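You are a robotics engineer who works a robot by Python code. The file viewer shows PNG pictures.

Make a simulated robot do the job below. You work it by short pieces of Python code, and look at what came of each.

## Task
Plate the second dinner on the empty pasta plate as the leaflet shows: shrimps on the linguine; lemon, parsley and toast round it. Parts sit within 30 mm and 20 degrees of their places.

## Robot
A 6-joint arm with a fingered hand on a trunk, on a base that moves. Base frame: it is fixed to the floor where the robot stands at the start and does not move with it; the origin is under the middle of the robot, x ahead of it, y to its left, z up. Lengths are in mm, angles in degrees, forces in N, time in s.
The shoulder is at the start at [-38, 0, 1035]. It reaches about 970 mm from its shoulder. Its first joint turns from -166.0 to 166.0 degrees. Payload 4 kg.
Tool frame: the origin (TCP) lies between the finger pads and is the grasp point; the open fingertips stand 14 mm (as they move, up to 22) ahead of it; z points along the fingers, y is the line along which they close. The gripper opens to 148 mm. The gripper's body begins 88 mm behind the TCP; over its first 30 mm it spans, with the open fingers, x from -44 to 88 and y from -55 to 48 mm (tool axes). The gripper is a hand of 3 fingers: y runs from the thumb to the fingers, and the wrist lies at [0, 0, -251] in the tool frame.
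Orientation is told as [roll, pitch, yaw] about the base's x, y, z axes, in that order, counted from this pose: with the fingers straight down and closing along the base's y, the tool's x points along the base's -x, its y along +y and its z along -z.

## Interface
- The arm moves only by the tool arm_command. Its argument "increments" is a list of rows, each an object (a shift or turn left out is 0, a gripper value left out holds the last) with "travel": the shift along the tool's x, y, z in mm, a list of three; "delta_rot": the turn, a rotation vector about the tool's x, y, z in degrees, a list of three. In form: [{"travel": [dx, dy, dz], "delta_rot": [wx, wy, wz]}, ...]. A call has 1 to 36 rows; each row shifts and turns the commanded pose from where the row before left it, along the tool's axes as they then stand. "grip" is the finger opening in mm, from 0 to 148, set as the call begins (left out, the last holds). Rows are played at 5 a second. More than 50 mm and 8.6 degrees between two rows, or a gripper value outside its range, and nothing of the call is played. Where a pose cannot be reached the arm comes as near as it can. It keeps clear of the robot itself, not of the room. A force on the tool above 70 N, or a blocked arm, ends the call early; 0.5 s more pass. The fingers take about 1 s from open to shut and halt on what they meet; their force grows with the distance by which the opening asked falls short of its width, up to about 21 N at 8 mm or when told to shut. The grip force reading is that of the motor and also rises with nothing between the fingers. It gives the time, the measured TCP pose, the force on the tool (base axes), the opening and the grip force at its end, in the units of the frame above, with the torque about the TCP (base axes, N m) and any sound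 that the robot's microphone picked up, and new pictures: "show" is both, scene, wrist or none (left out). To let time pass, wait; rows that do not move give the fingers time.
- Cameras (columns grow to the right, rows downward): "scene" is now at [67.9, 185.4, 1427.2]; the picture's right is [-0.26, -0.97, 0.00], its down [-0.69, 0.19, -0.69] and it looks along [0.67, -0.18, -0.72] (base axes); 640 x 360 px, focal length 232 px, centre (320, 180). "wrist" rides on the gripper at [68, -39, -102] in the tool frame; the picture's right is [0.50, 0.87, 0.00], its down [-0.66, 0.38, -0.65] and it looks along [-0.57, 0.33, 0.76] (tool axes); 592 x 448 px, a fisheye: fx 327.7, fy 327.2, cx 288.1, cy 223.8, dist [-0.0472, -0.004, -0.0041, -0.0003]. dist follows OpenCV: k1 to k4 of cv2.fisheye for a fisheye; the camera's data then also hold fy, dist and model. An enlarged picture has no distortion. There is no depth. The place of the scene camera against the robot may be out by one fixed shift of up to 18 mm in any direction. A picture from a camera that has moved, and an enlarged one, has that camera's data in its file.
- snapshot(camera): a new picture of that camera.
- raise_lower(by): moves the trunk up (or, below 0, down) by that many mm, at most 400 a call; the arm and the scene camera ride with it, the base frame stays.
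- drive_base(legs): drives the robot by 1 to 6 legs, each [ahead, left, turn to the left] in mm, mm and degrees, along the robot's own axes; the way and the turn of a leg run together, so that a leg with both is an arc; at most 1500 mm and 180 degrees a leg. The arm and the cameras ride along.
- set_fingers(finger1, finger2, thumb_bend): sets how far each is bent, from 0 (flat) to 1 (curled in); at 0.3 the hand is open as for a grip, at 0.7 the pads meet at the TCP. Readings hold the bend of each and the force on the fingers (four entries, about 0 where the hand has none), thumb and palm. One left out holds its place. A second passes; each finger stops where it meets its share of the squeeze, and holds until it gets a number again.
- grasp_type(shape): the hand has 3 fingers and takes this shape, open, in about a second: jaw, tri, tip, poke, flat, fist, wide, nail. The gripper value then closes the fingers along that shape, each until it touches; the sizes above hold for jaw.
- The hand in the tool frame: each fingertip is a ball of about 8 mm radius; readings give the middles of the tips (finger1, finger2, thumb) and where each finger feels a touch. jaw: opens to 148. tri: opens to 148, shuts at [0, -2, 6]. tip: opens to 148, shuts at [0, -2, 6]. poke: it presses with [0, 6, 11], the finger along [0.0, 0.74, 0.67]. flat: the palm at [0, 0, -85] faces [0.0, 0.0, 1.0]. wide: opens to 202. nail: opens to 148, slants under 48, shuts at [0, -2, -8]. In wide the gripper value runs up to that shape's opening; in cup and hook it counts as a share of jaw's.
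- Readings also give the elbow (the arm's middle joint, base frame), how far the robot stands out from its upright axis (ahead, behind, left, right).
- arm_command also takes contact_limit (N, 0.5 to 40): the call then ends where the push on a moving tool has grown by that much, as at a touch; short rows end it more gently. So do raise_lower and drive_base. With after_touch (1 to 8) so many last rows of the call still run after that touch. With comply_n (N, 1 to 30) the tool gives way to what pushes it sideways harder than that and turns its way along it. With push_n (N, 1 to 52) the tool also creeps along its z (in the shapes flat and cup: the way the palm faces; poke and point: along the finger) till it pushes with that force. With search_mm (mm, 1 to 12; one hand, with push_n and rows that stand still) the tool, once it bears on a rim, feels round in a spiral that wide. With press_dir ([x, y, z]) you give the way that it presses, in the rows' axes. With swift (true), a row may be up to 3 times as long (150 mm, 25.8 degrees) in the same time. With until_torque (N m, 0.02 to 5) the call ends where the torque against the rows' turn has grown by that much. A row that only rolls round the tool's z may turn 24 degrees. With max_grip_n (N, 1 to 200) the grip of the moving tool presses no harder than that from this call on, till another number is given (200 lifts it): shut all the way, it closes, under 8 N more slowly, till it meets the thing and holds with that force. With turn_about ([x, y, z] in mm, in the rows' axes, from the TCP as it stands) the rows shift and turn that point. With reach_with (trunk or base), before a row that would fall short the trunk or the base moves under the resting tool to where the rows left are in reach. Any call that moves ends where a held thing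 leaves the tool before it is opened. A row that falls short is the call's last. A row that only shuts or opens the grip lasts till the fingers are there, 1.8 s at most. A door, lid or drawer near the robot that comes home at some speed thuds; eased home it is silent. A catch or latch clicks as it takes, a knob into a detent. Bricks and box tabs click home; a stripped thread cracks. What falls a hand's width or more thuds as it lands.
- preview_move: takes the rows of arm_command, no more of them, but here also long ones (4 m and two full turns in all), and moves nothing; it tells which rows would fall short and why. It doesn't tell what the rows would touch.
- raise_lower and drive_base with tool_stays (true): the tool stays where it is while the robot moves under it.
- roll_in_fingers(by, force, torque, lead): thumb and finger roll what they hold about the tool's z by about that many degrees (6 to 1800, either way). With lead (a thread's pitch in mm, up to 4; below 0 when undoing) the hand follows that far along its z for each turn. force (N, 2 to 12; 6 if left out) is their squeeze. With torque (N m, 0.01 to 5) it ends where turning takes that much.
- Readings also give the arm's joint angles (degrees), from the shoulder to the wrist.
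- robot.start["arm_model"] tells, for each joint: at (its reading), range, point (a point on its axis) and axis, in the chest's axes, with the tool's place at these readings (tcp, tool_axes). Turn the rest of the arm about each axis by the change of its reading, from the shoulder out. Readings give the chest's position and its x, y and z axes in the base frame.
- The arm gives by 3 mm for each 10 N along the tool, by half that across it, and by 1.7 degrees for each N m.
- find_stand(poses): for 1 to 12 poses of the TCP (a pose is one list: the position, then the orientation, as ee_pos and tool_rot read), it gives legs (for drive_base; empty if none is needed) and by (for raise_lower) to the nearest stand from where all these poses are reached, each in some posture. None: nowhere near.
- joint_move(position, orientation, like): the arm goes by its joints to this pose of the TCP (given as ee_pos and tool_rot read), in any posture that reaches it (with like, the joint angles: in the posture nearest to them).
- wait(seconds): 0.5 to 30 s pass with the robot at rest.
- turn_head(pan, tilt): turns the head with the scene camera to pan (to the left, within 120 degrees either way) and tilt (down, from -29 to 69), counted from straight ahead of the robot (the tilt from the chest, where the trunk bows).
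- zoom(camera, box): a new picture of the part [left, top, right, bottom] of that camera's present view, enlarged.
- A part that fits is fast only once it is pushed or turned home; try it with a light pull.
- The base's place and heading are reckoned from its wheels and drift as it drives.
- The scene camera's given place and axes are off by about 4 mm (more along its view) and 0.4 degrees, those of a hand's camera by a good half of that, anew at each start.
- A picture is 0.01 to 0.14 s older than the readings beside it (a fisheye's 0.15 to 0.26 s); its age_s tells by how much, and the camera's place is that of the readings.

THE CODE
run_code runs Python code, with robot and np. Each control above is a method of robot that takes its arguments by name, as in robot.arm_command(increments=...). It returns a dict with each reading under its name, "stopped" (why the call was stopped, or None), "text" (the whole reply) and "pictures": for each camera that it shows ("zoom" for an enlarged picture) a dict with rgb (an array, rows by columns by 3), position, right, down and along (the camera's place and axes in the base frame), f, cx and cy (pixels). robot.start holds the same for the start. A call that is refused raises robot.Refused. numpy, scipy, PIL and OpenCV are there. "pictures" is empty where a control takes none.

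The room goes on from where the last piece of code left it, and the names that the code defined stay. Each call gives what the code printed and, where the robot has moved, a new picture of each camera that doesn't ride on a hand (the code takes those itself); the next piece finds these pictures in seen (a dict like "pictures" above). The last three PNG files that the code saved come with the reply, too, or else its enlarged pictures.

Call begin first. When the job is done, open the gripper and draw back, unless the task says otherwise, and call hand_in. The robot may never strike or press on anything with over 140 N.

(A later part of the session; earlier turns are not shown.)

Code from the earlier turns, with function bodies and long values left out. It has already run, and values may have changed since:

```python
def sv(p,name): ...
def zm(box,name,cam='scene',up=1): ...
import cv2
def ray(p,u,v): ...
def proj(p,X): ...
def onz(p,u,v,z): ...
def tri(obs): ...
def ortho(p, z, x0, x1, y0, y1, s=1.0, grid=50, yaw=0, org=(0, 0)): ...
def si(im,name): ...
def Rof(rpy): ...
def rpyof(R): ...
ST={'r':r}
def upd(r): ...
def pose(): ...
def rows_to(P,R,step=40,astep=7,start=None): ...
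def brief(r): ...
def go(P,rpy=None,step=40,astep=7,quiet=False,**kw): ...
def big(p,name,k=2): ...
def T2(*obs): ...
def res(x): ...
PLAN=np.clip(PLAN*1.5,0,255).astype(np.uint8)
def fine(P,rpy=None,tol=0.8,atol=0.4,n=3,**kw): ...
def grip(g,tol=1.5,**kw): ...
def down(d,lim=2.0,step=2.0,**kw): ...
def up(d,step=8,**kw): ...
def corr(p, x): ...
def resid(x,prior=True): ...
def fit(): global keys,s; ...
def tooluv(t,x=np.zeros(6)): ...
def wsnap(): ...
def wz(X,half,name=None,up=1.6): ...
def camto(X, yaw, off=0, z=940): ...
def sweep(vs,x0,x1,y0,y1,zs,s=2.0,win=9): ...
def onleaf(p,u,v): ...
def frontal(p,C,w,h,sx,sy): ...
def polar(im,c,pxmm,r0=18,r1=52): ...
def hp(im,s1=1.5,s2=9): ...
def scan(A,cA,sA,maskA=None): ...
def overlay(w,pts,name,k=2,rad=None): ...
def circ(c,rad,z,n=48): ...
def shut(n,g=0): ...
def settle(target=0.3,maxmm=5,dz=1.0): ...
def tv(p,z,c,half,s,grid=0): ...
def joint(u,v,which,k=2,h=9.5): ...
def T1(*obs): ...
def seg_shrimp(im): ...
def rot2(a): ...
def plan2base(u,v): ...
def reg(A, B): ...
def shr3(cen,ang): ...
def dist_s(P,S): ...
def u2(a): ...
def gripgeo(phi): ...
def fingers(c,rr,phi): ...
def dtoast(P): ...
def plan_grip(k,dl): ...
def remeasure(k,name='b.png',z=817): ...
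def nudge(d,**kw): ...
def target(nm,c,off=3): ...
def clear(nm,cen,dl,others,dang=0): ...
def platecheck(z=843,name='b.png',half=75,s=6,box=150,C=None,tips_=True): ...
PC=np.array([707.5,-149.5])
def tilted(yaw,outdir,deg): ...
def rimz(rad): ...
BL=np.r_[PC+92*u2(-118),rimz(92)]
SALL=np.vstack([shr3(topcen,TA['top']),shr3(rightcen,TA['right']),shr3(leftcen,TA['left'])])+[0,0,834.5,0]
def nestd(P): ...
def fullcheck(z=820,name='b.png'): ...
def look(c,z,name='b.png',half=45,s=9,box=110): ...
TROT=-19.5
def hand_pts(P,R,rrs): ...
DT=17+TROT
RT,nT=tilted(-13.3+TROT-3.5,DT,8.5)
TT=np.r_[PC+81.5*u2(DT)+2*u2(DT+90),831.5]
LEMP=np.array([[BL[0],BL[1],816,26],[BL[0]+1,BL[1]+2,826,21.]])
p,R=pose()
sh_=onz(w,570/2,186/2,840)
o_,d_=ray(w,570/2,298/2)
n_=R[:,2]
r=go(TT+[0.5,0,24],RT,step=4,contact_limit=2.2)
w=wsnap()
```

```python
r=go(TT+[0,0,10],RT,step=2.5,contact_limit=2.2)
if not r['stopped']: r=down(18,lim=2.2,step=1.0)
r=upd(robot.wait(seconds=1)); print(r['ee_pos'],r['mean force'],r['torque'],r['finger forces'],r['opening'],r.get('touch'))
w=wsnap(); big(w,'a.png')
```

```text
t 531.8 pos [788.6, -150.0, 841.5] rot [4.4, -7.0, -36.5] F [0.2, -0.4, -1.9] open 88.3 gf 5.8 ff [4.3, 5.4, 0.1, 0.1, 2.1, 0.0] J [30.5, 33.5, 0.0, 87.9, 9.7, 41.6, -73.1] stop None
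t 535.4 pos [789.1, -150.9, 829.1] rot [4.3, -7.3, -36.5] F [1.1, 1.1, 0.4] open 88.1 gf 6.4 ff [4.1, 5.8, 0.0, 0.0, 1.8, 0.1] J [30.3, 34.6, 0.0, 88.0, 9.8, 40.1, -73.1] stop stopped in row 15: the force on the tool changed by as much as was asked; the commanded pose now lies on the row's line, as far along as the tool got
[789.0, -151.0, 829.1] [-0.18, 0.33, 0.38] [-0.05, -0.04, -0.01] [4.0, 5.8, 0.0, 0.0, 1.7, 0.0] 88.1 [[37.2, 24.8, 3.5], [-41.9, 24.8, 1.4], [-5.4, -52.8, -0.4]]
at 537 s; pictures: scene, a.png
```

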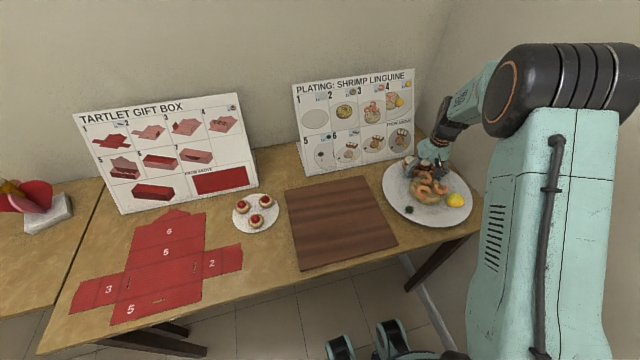

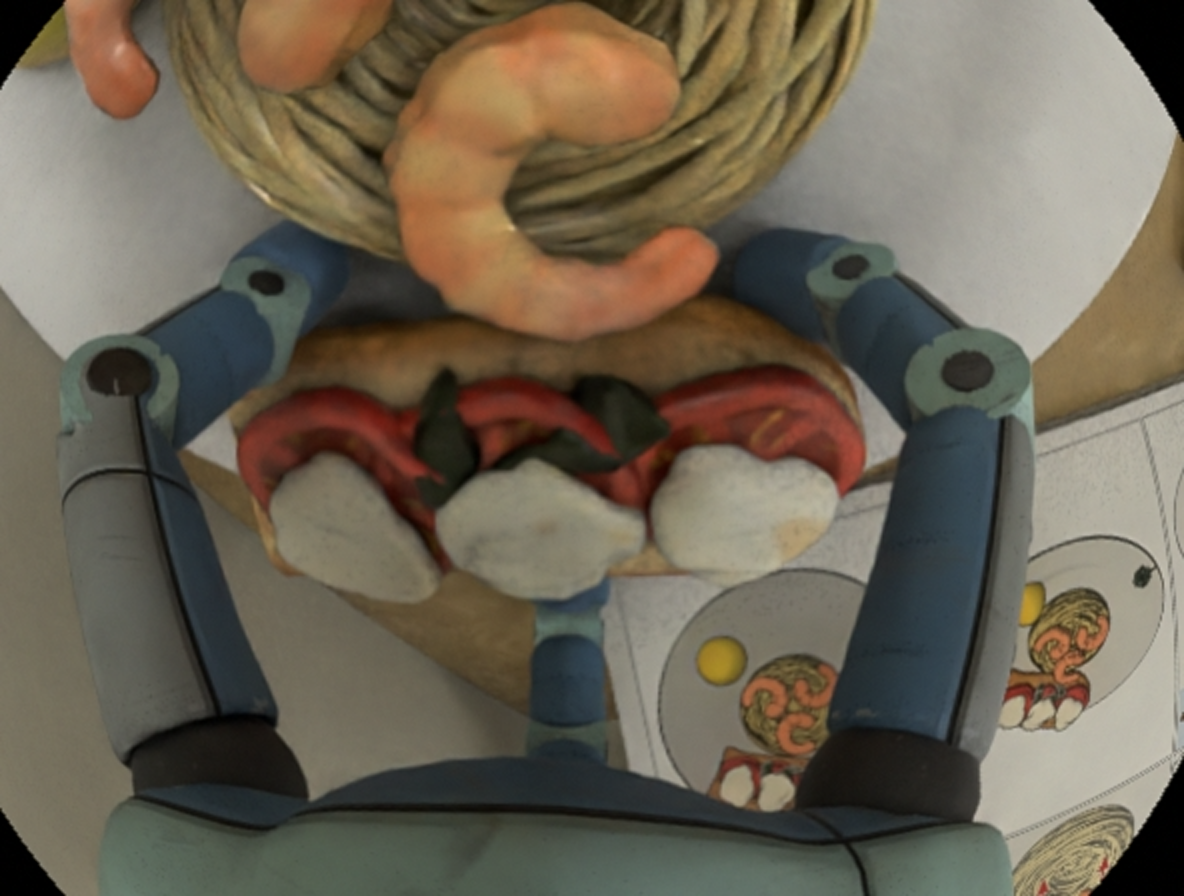

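```python
for g in (96,104):
    r=upd(robot.arm_command(increments=[{},{},{},{},{}],grip=g)); brief(r); print(r['fingertips'],r.get('touch'))
w=wsnap(); big(w,'b.png',1.5)
r=nudge([0,0,1.5])
for g in (112,122):
    r=upd(robot.arm_command(increments=[{},{},{},{},{}],grip=g)); brief(r); print(r['fingertips'],r.get('touch'))
w=wsnap(); big(w,'a.png',1.5)
```

```text
t 538.7 pos [789.0, -150.9, 829.1] rot [4.4, -7.2, -36.6] F [-0.5, 0.5, 0.7] open 92.9 gf 0.2 ff [0.0, 0.5, 0.0, 0.1, 0.0, 0.1] J [30.3, 34.6, 0.0, 88.0, 9.9, 40.2, -73.2] stop None
[[43.9, 25.7, 6.1], [-46.7, 28.7, 6.3], [0.6, -57.8, 5.7]] [None, [-50.4, 27.0, 12.0], None]
t 540.3 pos [789.1, -151.0, 828.9] rot [4.4, -7.2, -36.6] F [0.1, 0.3, 1.1] open 104.4 gf 0.0 ff [0.0, 0.0, 0.0, 0.1, 0.0, 0.0] J [30.3, 34.7, 0.0, 88.0, 9.9, 40.2, -73.2] stop None
[[52.8, 30.0, 6.1], [-52.6, 30.2, 5.8], [-0.3, -60.2, 6.2]] None
t 541.5 pos [788.7, -150.2, 829.9] rot [4.4, -7.2, -36.6] F [-0.4, 0.0, -0.7] open 104.4 gf 0.0 ff [0.0, 0.0, 0.0, 0.1, 0.0, 0.0] J [30.3, 34.6, 0.0, 88.0, 9.9, 40.3, -73.2] stop None
t 543.1 pos [788.7, -150.2, 829.9] rot [4.4, -7.2, -36.6] F [-0.3, -0.1, -0.3] open 108.4 gf 0.0 ff [0.1, 0.0, 0.0, 0.1, 0.0, 0.0] J [30.3, 34.6, 0.0, 88.0, 9.9, 40.3, -73.2] stop None
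[[55.3, 31.2, 6.2], [-55.0, 32.0, 6.3], [0.7, -63.4, 5.6]] None
t 544.9 pos [788.7, -150.2, 829.9] rot [4.4, -7.2, -36.6] F [0.2, 0.5, 1.0] open 120.5 gf 0.1 ff [0.1, 0.0, 0.1, 0.0, 0.0, 0.1] J [30.3, 34.6, 0.0, 88.0, 9.9, 40.3, -73.2] stop None
[[59.3, 34.4, 6.1], [-58.4, 33.6, 6.0], [-0.9, -69.0, 5.3]] None
at 545 s; pictures: scene, b.png, a.png
```

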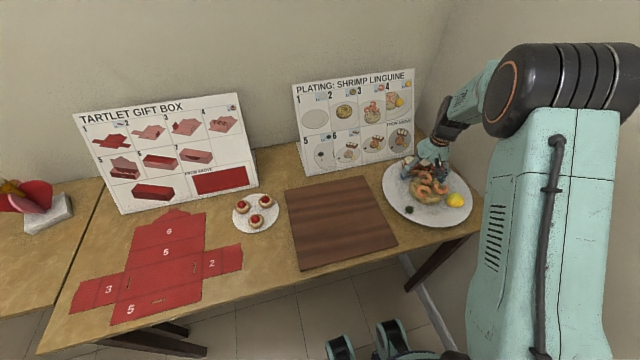

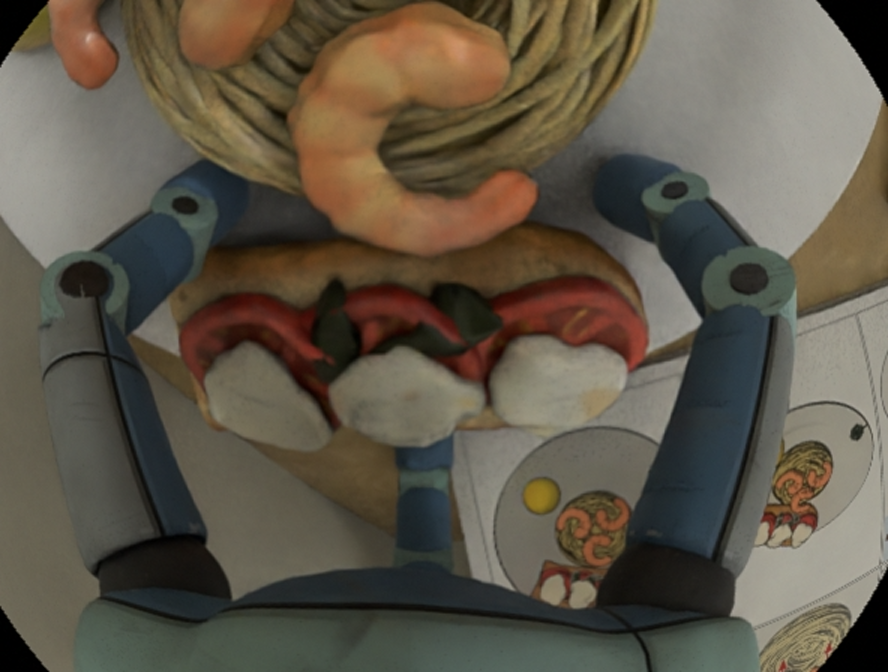

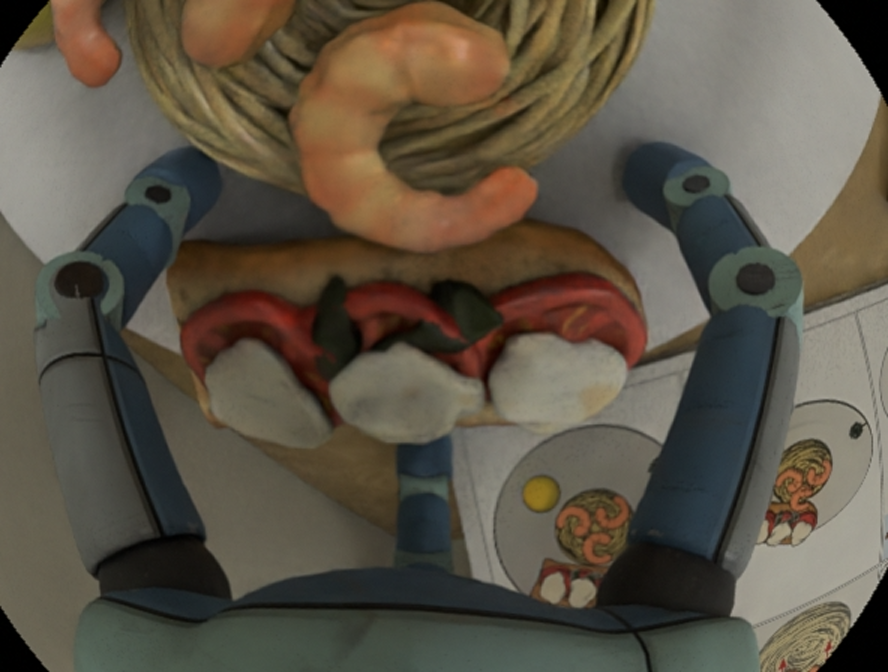

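```python
r=up(40,step=3,contact_limit=2.5)
if not r['stopped']:
    r=up(60,step=12)
    r=go([740,-150,980],[0,0,-13],step=20); r=grip(148)
    r=go(camto(PC,-13,110,1040),[0,0,-13],step=20)
    w=fullcheck(z=826)
    q=wz([PC[0],PC[1],825],150,'a.png')
```

```text
t 548.6 pos [789.9, -152.7, 868.7] rot [4.4, -7.2, -36.6] F [0.1, 1.2, -0.5] open 120.5 gf 0.0 ff [0.0, 0.1, 0.0, 0.0, 0.0, 0.0] J [30.8, 31.2, 0.0, 86.9, 9.3, 44.8, -72.7] stop None
t 549.9 pos [788.2, -151.4, 927.6] rot [4.5, -7.2, -36.6] F [-0.9, -0.1, -0.9] open 120.5 gf 0.1 ff [0.1, 0.0, 0.0, 0.1, 0.0, 0.1] J [31.4, 26.7, 0.0, 84.0, 8.5, 52.1, -71.9] stop None
t 551.2 pos [741.2, -149.4, 982.5] rot [0.1, 0.4, -13.2] F [0.4, 0.1, 0.3] open 120.5 gf 0.0 ff [0.0, 0.0, 0.0, 0.0, 0.0, 0.1] J [32.5, 22.3, 0.0, 82.1, 6.2, 67.0, -94.3] stop None
t 551.9 pos [740.4, -148.9, 981.9] rot [0.1, 0.4, -13.3] F [-0.5, -0.6, 0.0] open 146.7 gf 0.0 ff [0.0, 0.0, 0.1, 0.1, 0.0, 0.0] J [32.5, 22.3, 0.0, 81.9, 6.2, 67.2, -94.2] stop None
[[70.9, 40.1, 6.1], [-70.9, 41.6, 6.5], [-0.1, -80.8, 5.5]] None
t 553.3 pos [680.3, -161.6, 1039.8] rot [0.2, -0.1, -12.8] F [-0.2, 0.3, 0.2] open 147.3 gf 0.0 ff [0.1, 0.1, 0.0, 0.1, 0.0, 0.0] J [36.5, 11.5, 0.0, 90.0, 6.9, 70.0, -98.5] stop None
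at 554 s; pictures: scene, b.png, a.png
```

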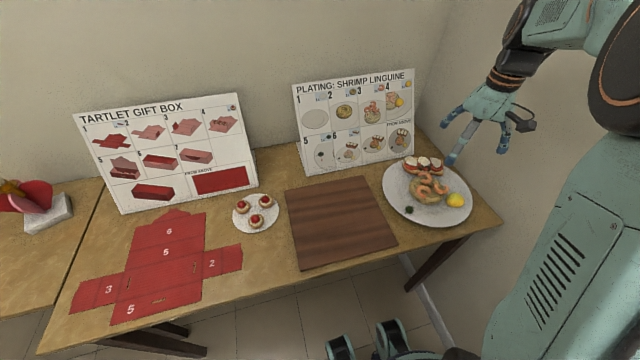

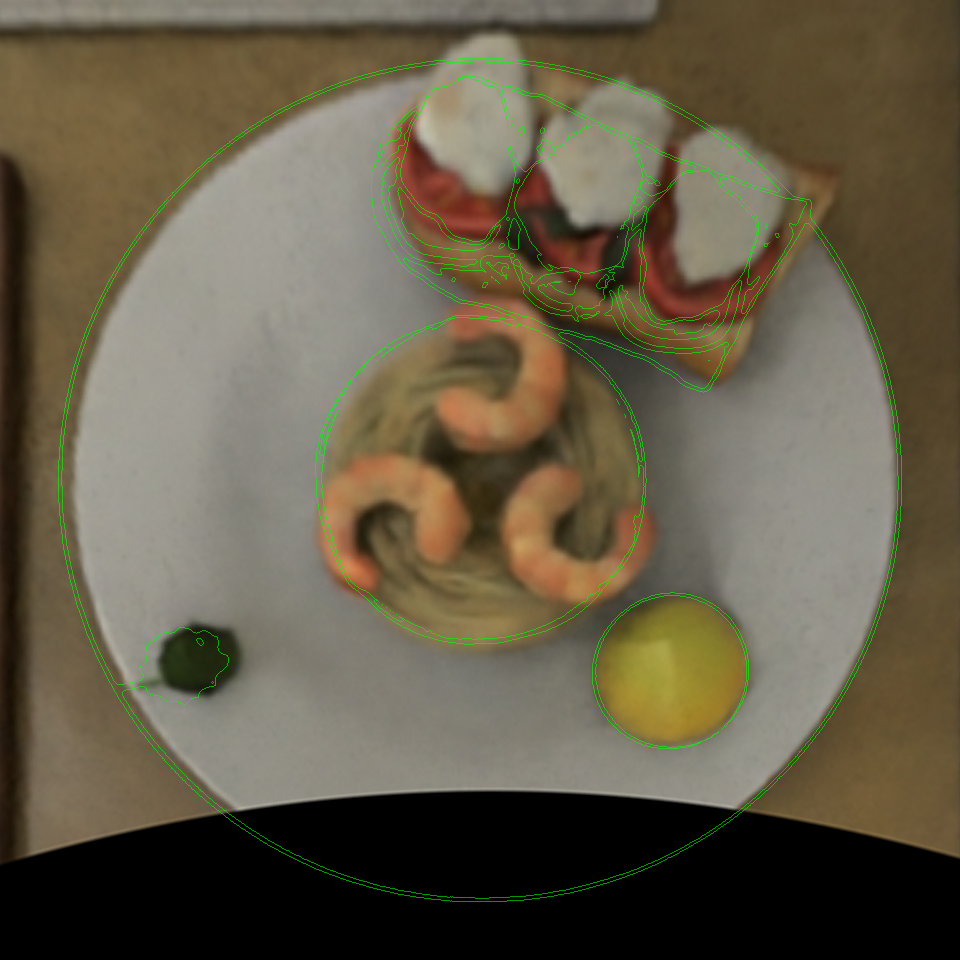

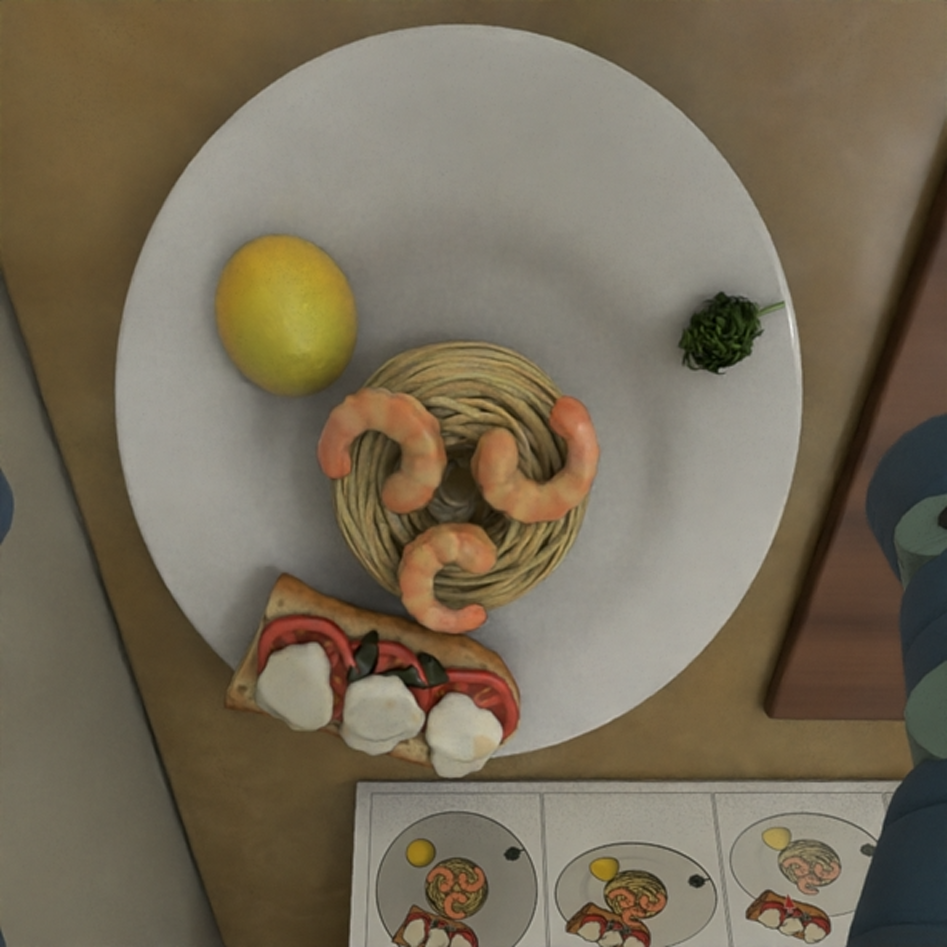

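```python
r=go([790,-140,1060],[0,0,-13],step=20)
w=wsnap(); q=wz([795,-152,830],100)
Cc=PC+plan2base(590,230)
im=tv(q,830,Cc,85,3.5); pl=cv2.resize(cv2.getRectSubPix(PLAN,(510,510),(590,260-30)),(595,595),interpolation=cv2.INTER_CUBIC)
si(np.hstack([im,pl]),'a.png')
r=go([690,-100,1070],[0,0,0],step=30)
r=go([590,-60,1100],[0,0,17],step=30)
r=upd(robot.grasp_type(shape='jaw')); r=upd(robot.arm_command(increments=[{}],grip=148,max_grip_n=200))
r=go([560,-110,1120],[0,0,17],step=30)
def sz():
    return robot.zoom(camera='scene',box=[375,145,485,235])['pictures']['zoom']['rgb']
wa=wsnap(); a=wz([PC[0],PC[1],825],115)
r=upd(robot.wait(seconds=15))
b=wz([PC[0],PC[1],825],115)
d=np.abs(cv2.GaussianBlur(a['rgb'],(0,0),1.2).astype(int)-cv2.GaussianBlur(b['rgb'],(0,0),1.2).astype(int)).max(2)
print(d.max(),(d>25).sum())
si(cv2.resize(b['rgb'][::-1,::-1],None,fx=1.5,fy=1.5,interpolation=cv2.INTER_CUBIC),'b.png')
brief(r)
```

```text
t 555.5 pos [789.3, -139.4, 1060.3] rot [-0.4, -0.3, -12.8] F [0.1, 0.3, 1.0] open 147.3 gf 0.2 ff [0.1, 0.0, 0.0, 0.0, 0.1, 0.0] J [30.7, 27.5, 0.0, 59.8, 5.0, 83.3, -91.0] stop None
t 557.1 pos [690.1, -97.8, 1071.0] rot [-0.1, 0.1, -0.1] F [0.2, 0.0, -0.3] open 147.3 gf 0.0 ff [0.0, 0.0, 0.0, 0.0, 0.0, 0.1] J [28.7, 9.4, 0.0, 86.8, 5.0, 74.7, -102.4] stop None
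t 558.4 pos [589.7, -61.8, 1098.4] rot [0.0, 0.2, 17.0] F [0.4, 0.1, 0.1] open 147.3 gf 0.0 ff [0.0, 0.1, 0.0, 0.0, 0.1, 0.0] J [26.6, -7.4, 0.0, 103.7, 4.9, 74.4, -117.5] stop None
t 560.6 pos [559.2, -108.9, 1121.1] rot [0.0, -0.5, 16.9] F [-0.4, 0.3, -0.6] open 147.3 gf 0.1 ff [0.0, 0.0, 0.1, 0.0, 0.1, 0.0] J [36.5, -10.8, 0.0, 104.6, 6.7, 77.4, -127.2] stop None
18 0
t 576.1 pos [559.4, -108.6, 1121.0] rot [-0.1, -0.2, 16.9] F [-0.3, 0.4, 0.2] open 147.3 gf 0.0 ff [0.0, 0.0, 0.1, 0.1, 0.0, 0.1] J [36.3, -10.8, 0.0, 104.6, 6.5, 77.4, -127.1] stop None
at 576 s; pictures: scene, a.png, b.png
```

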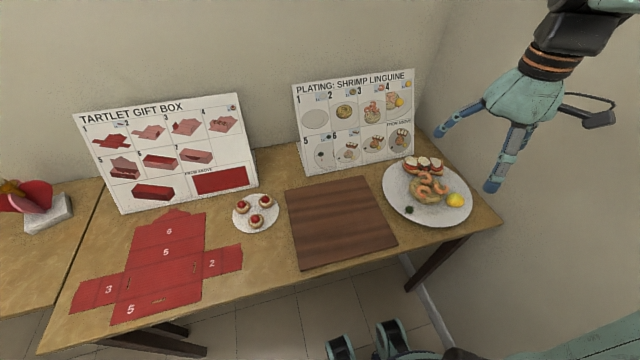

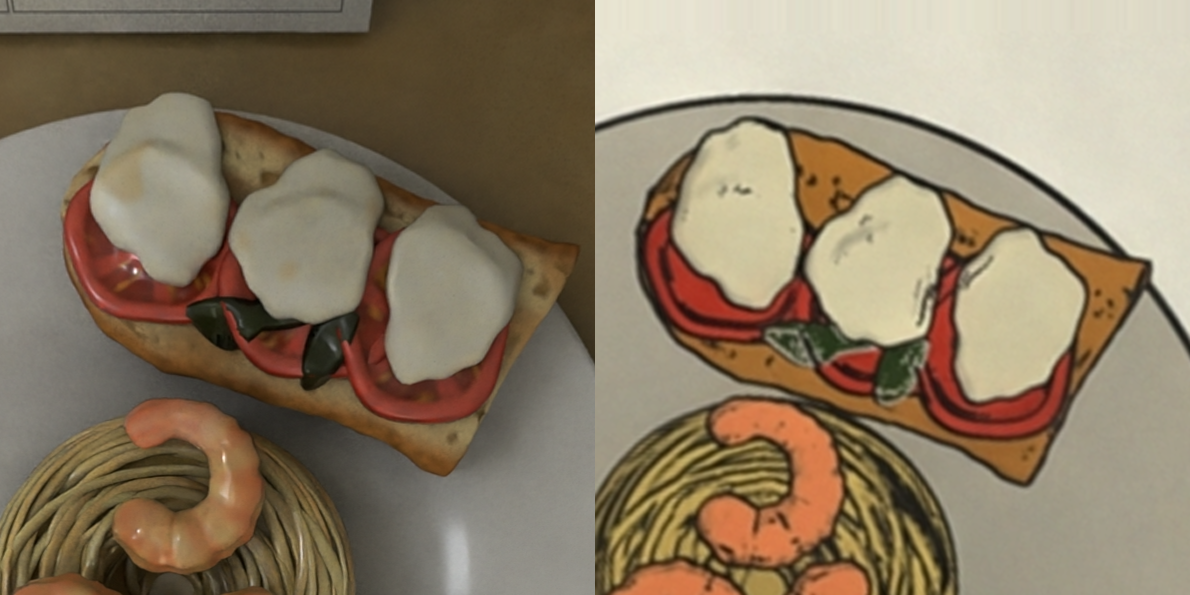

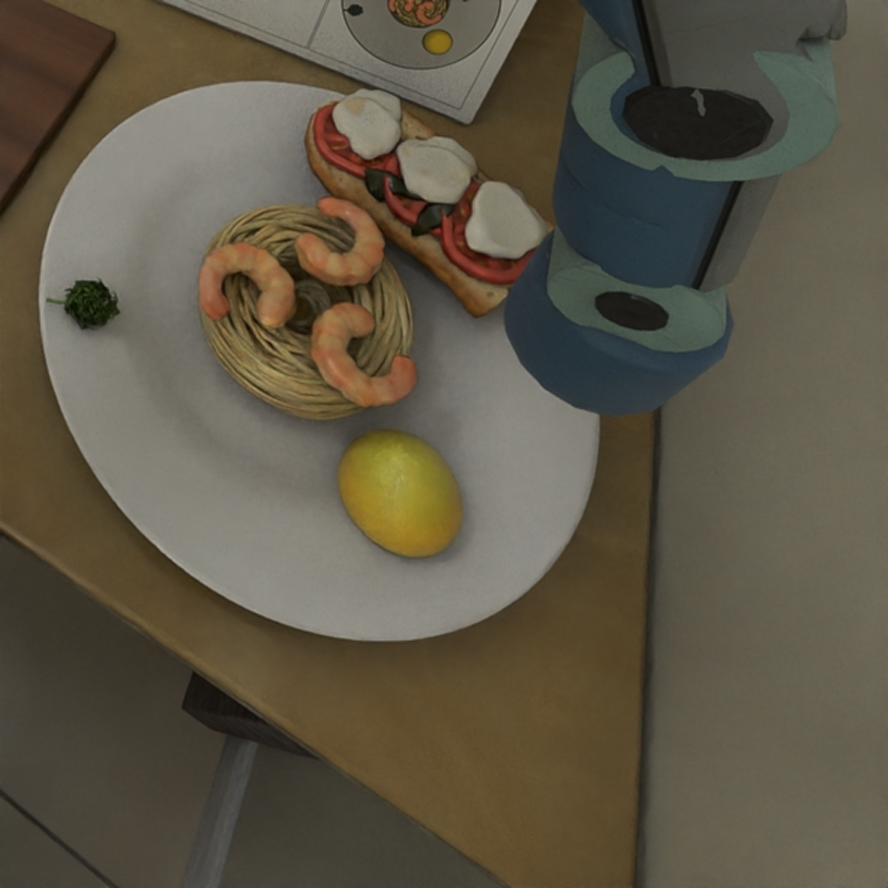

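Request:
hand_in()

```text
Handed in.
```

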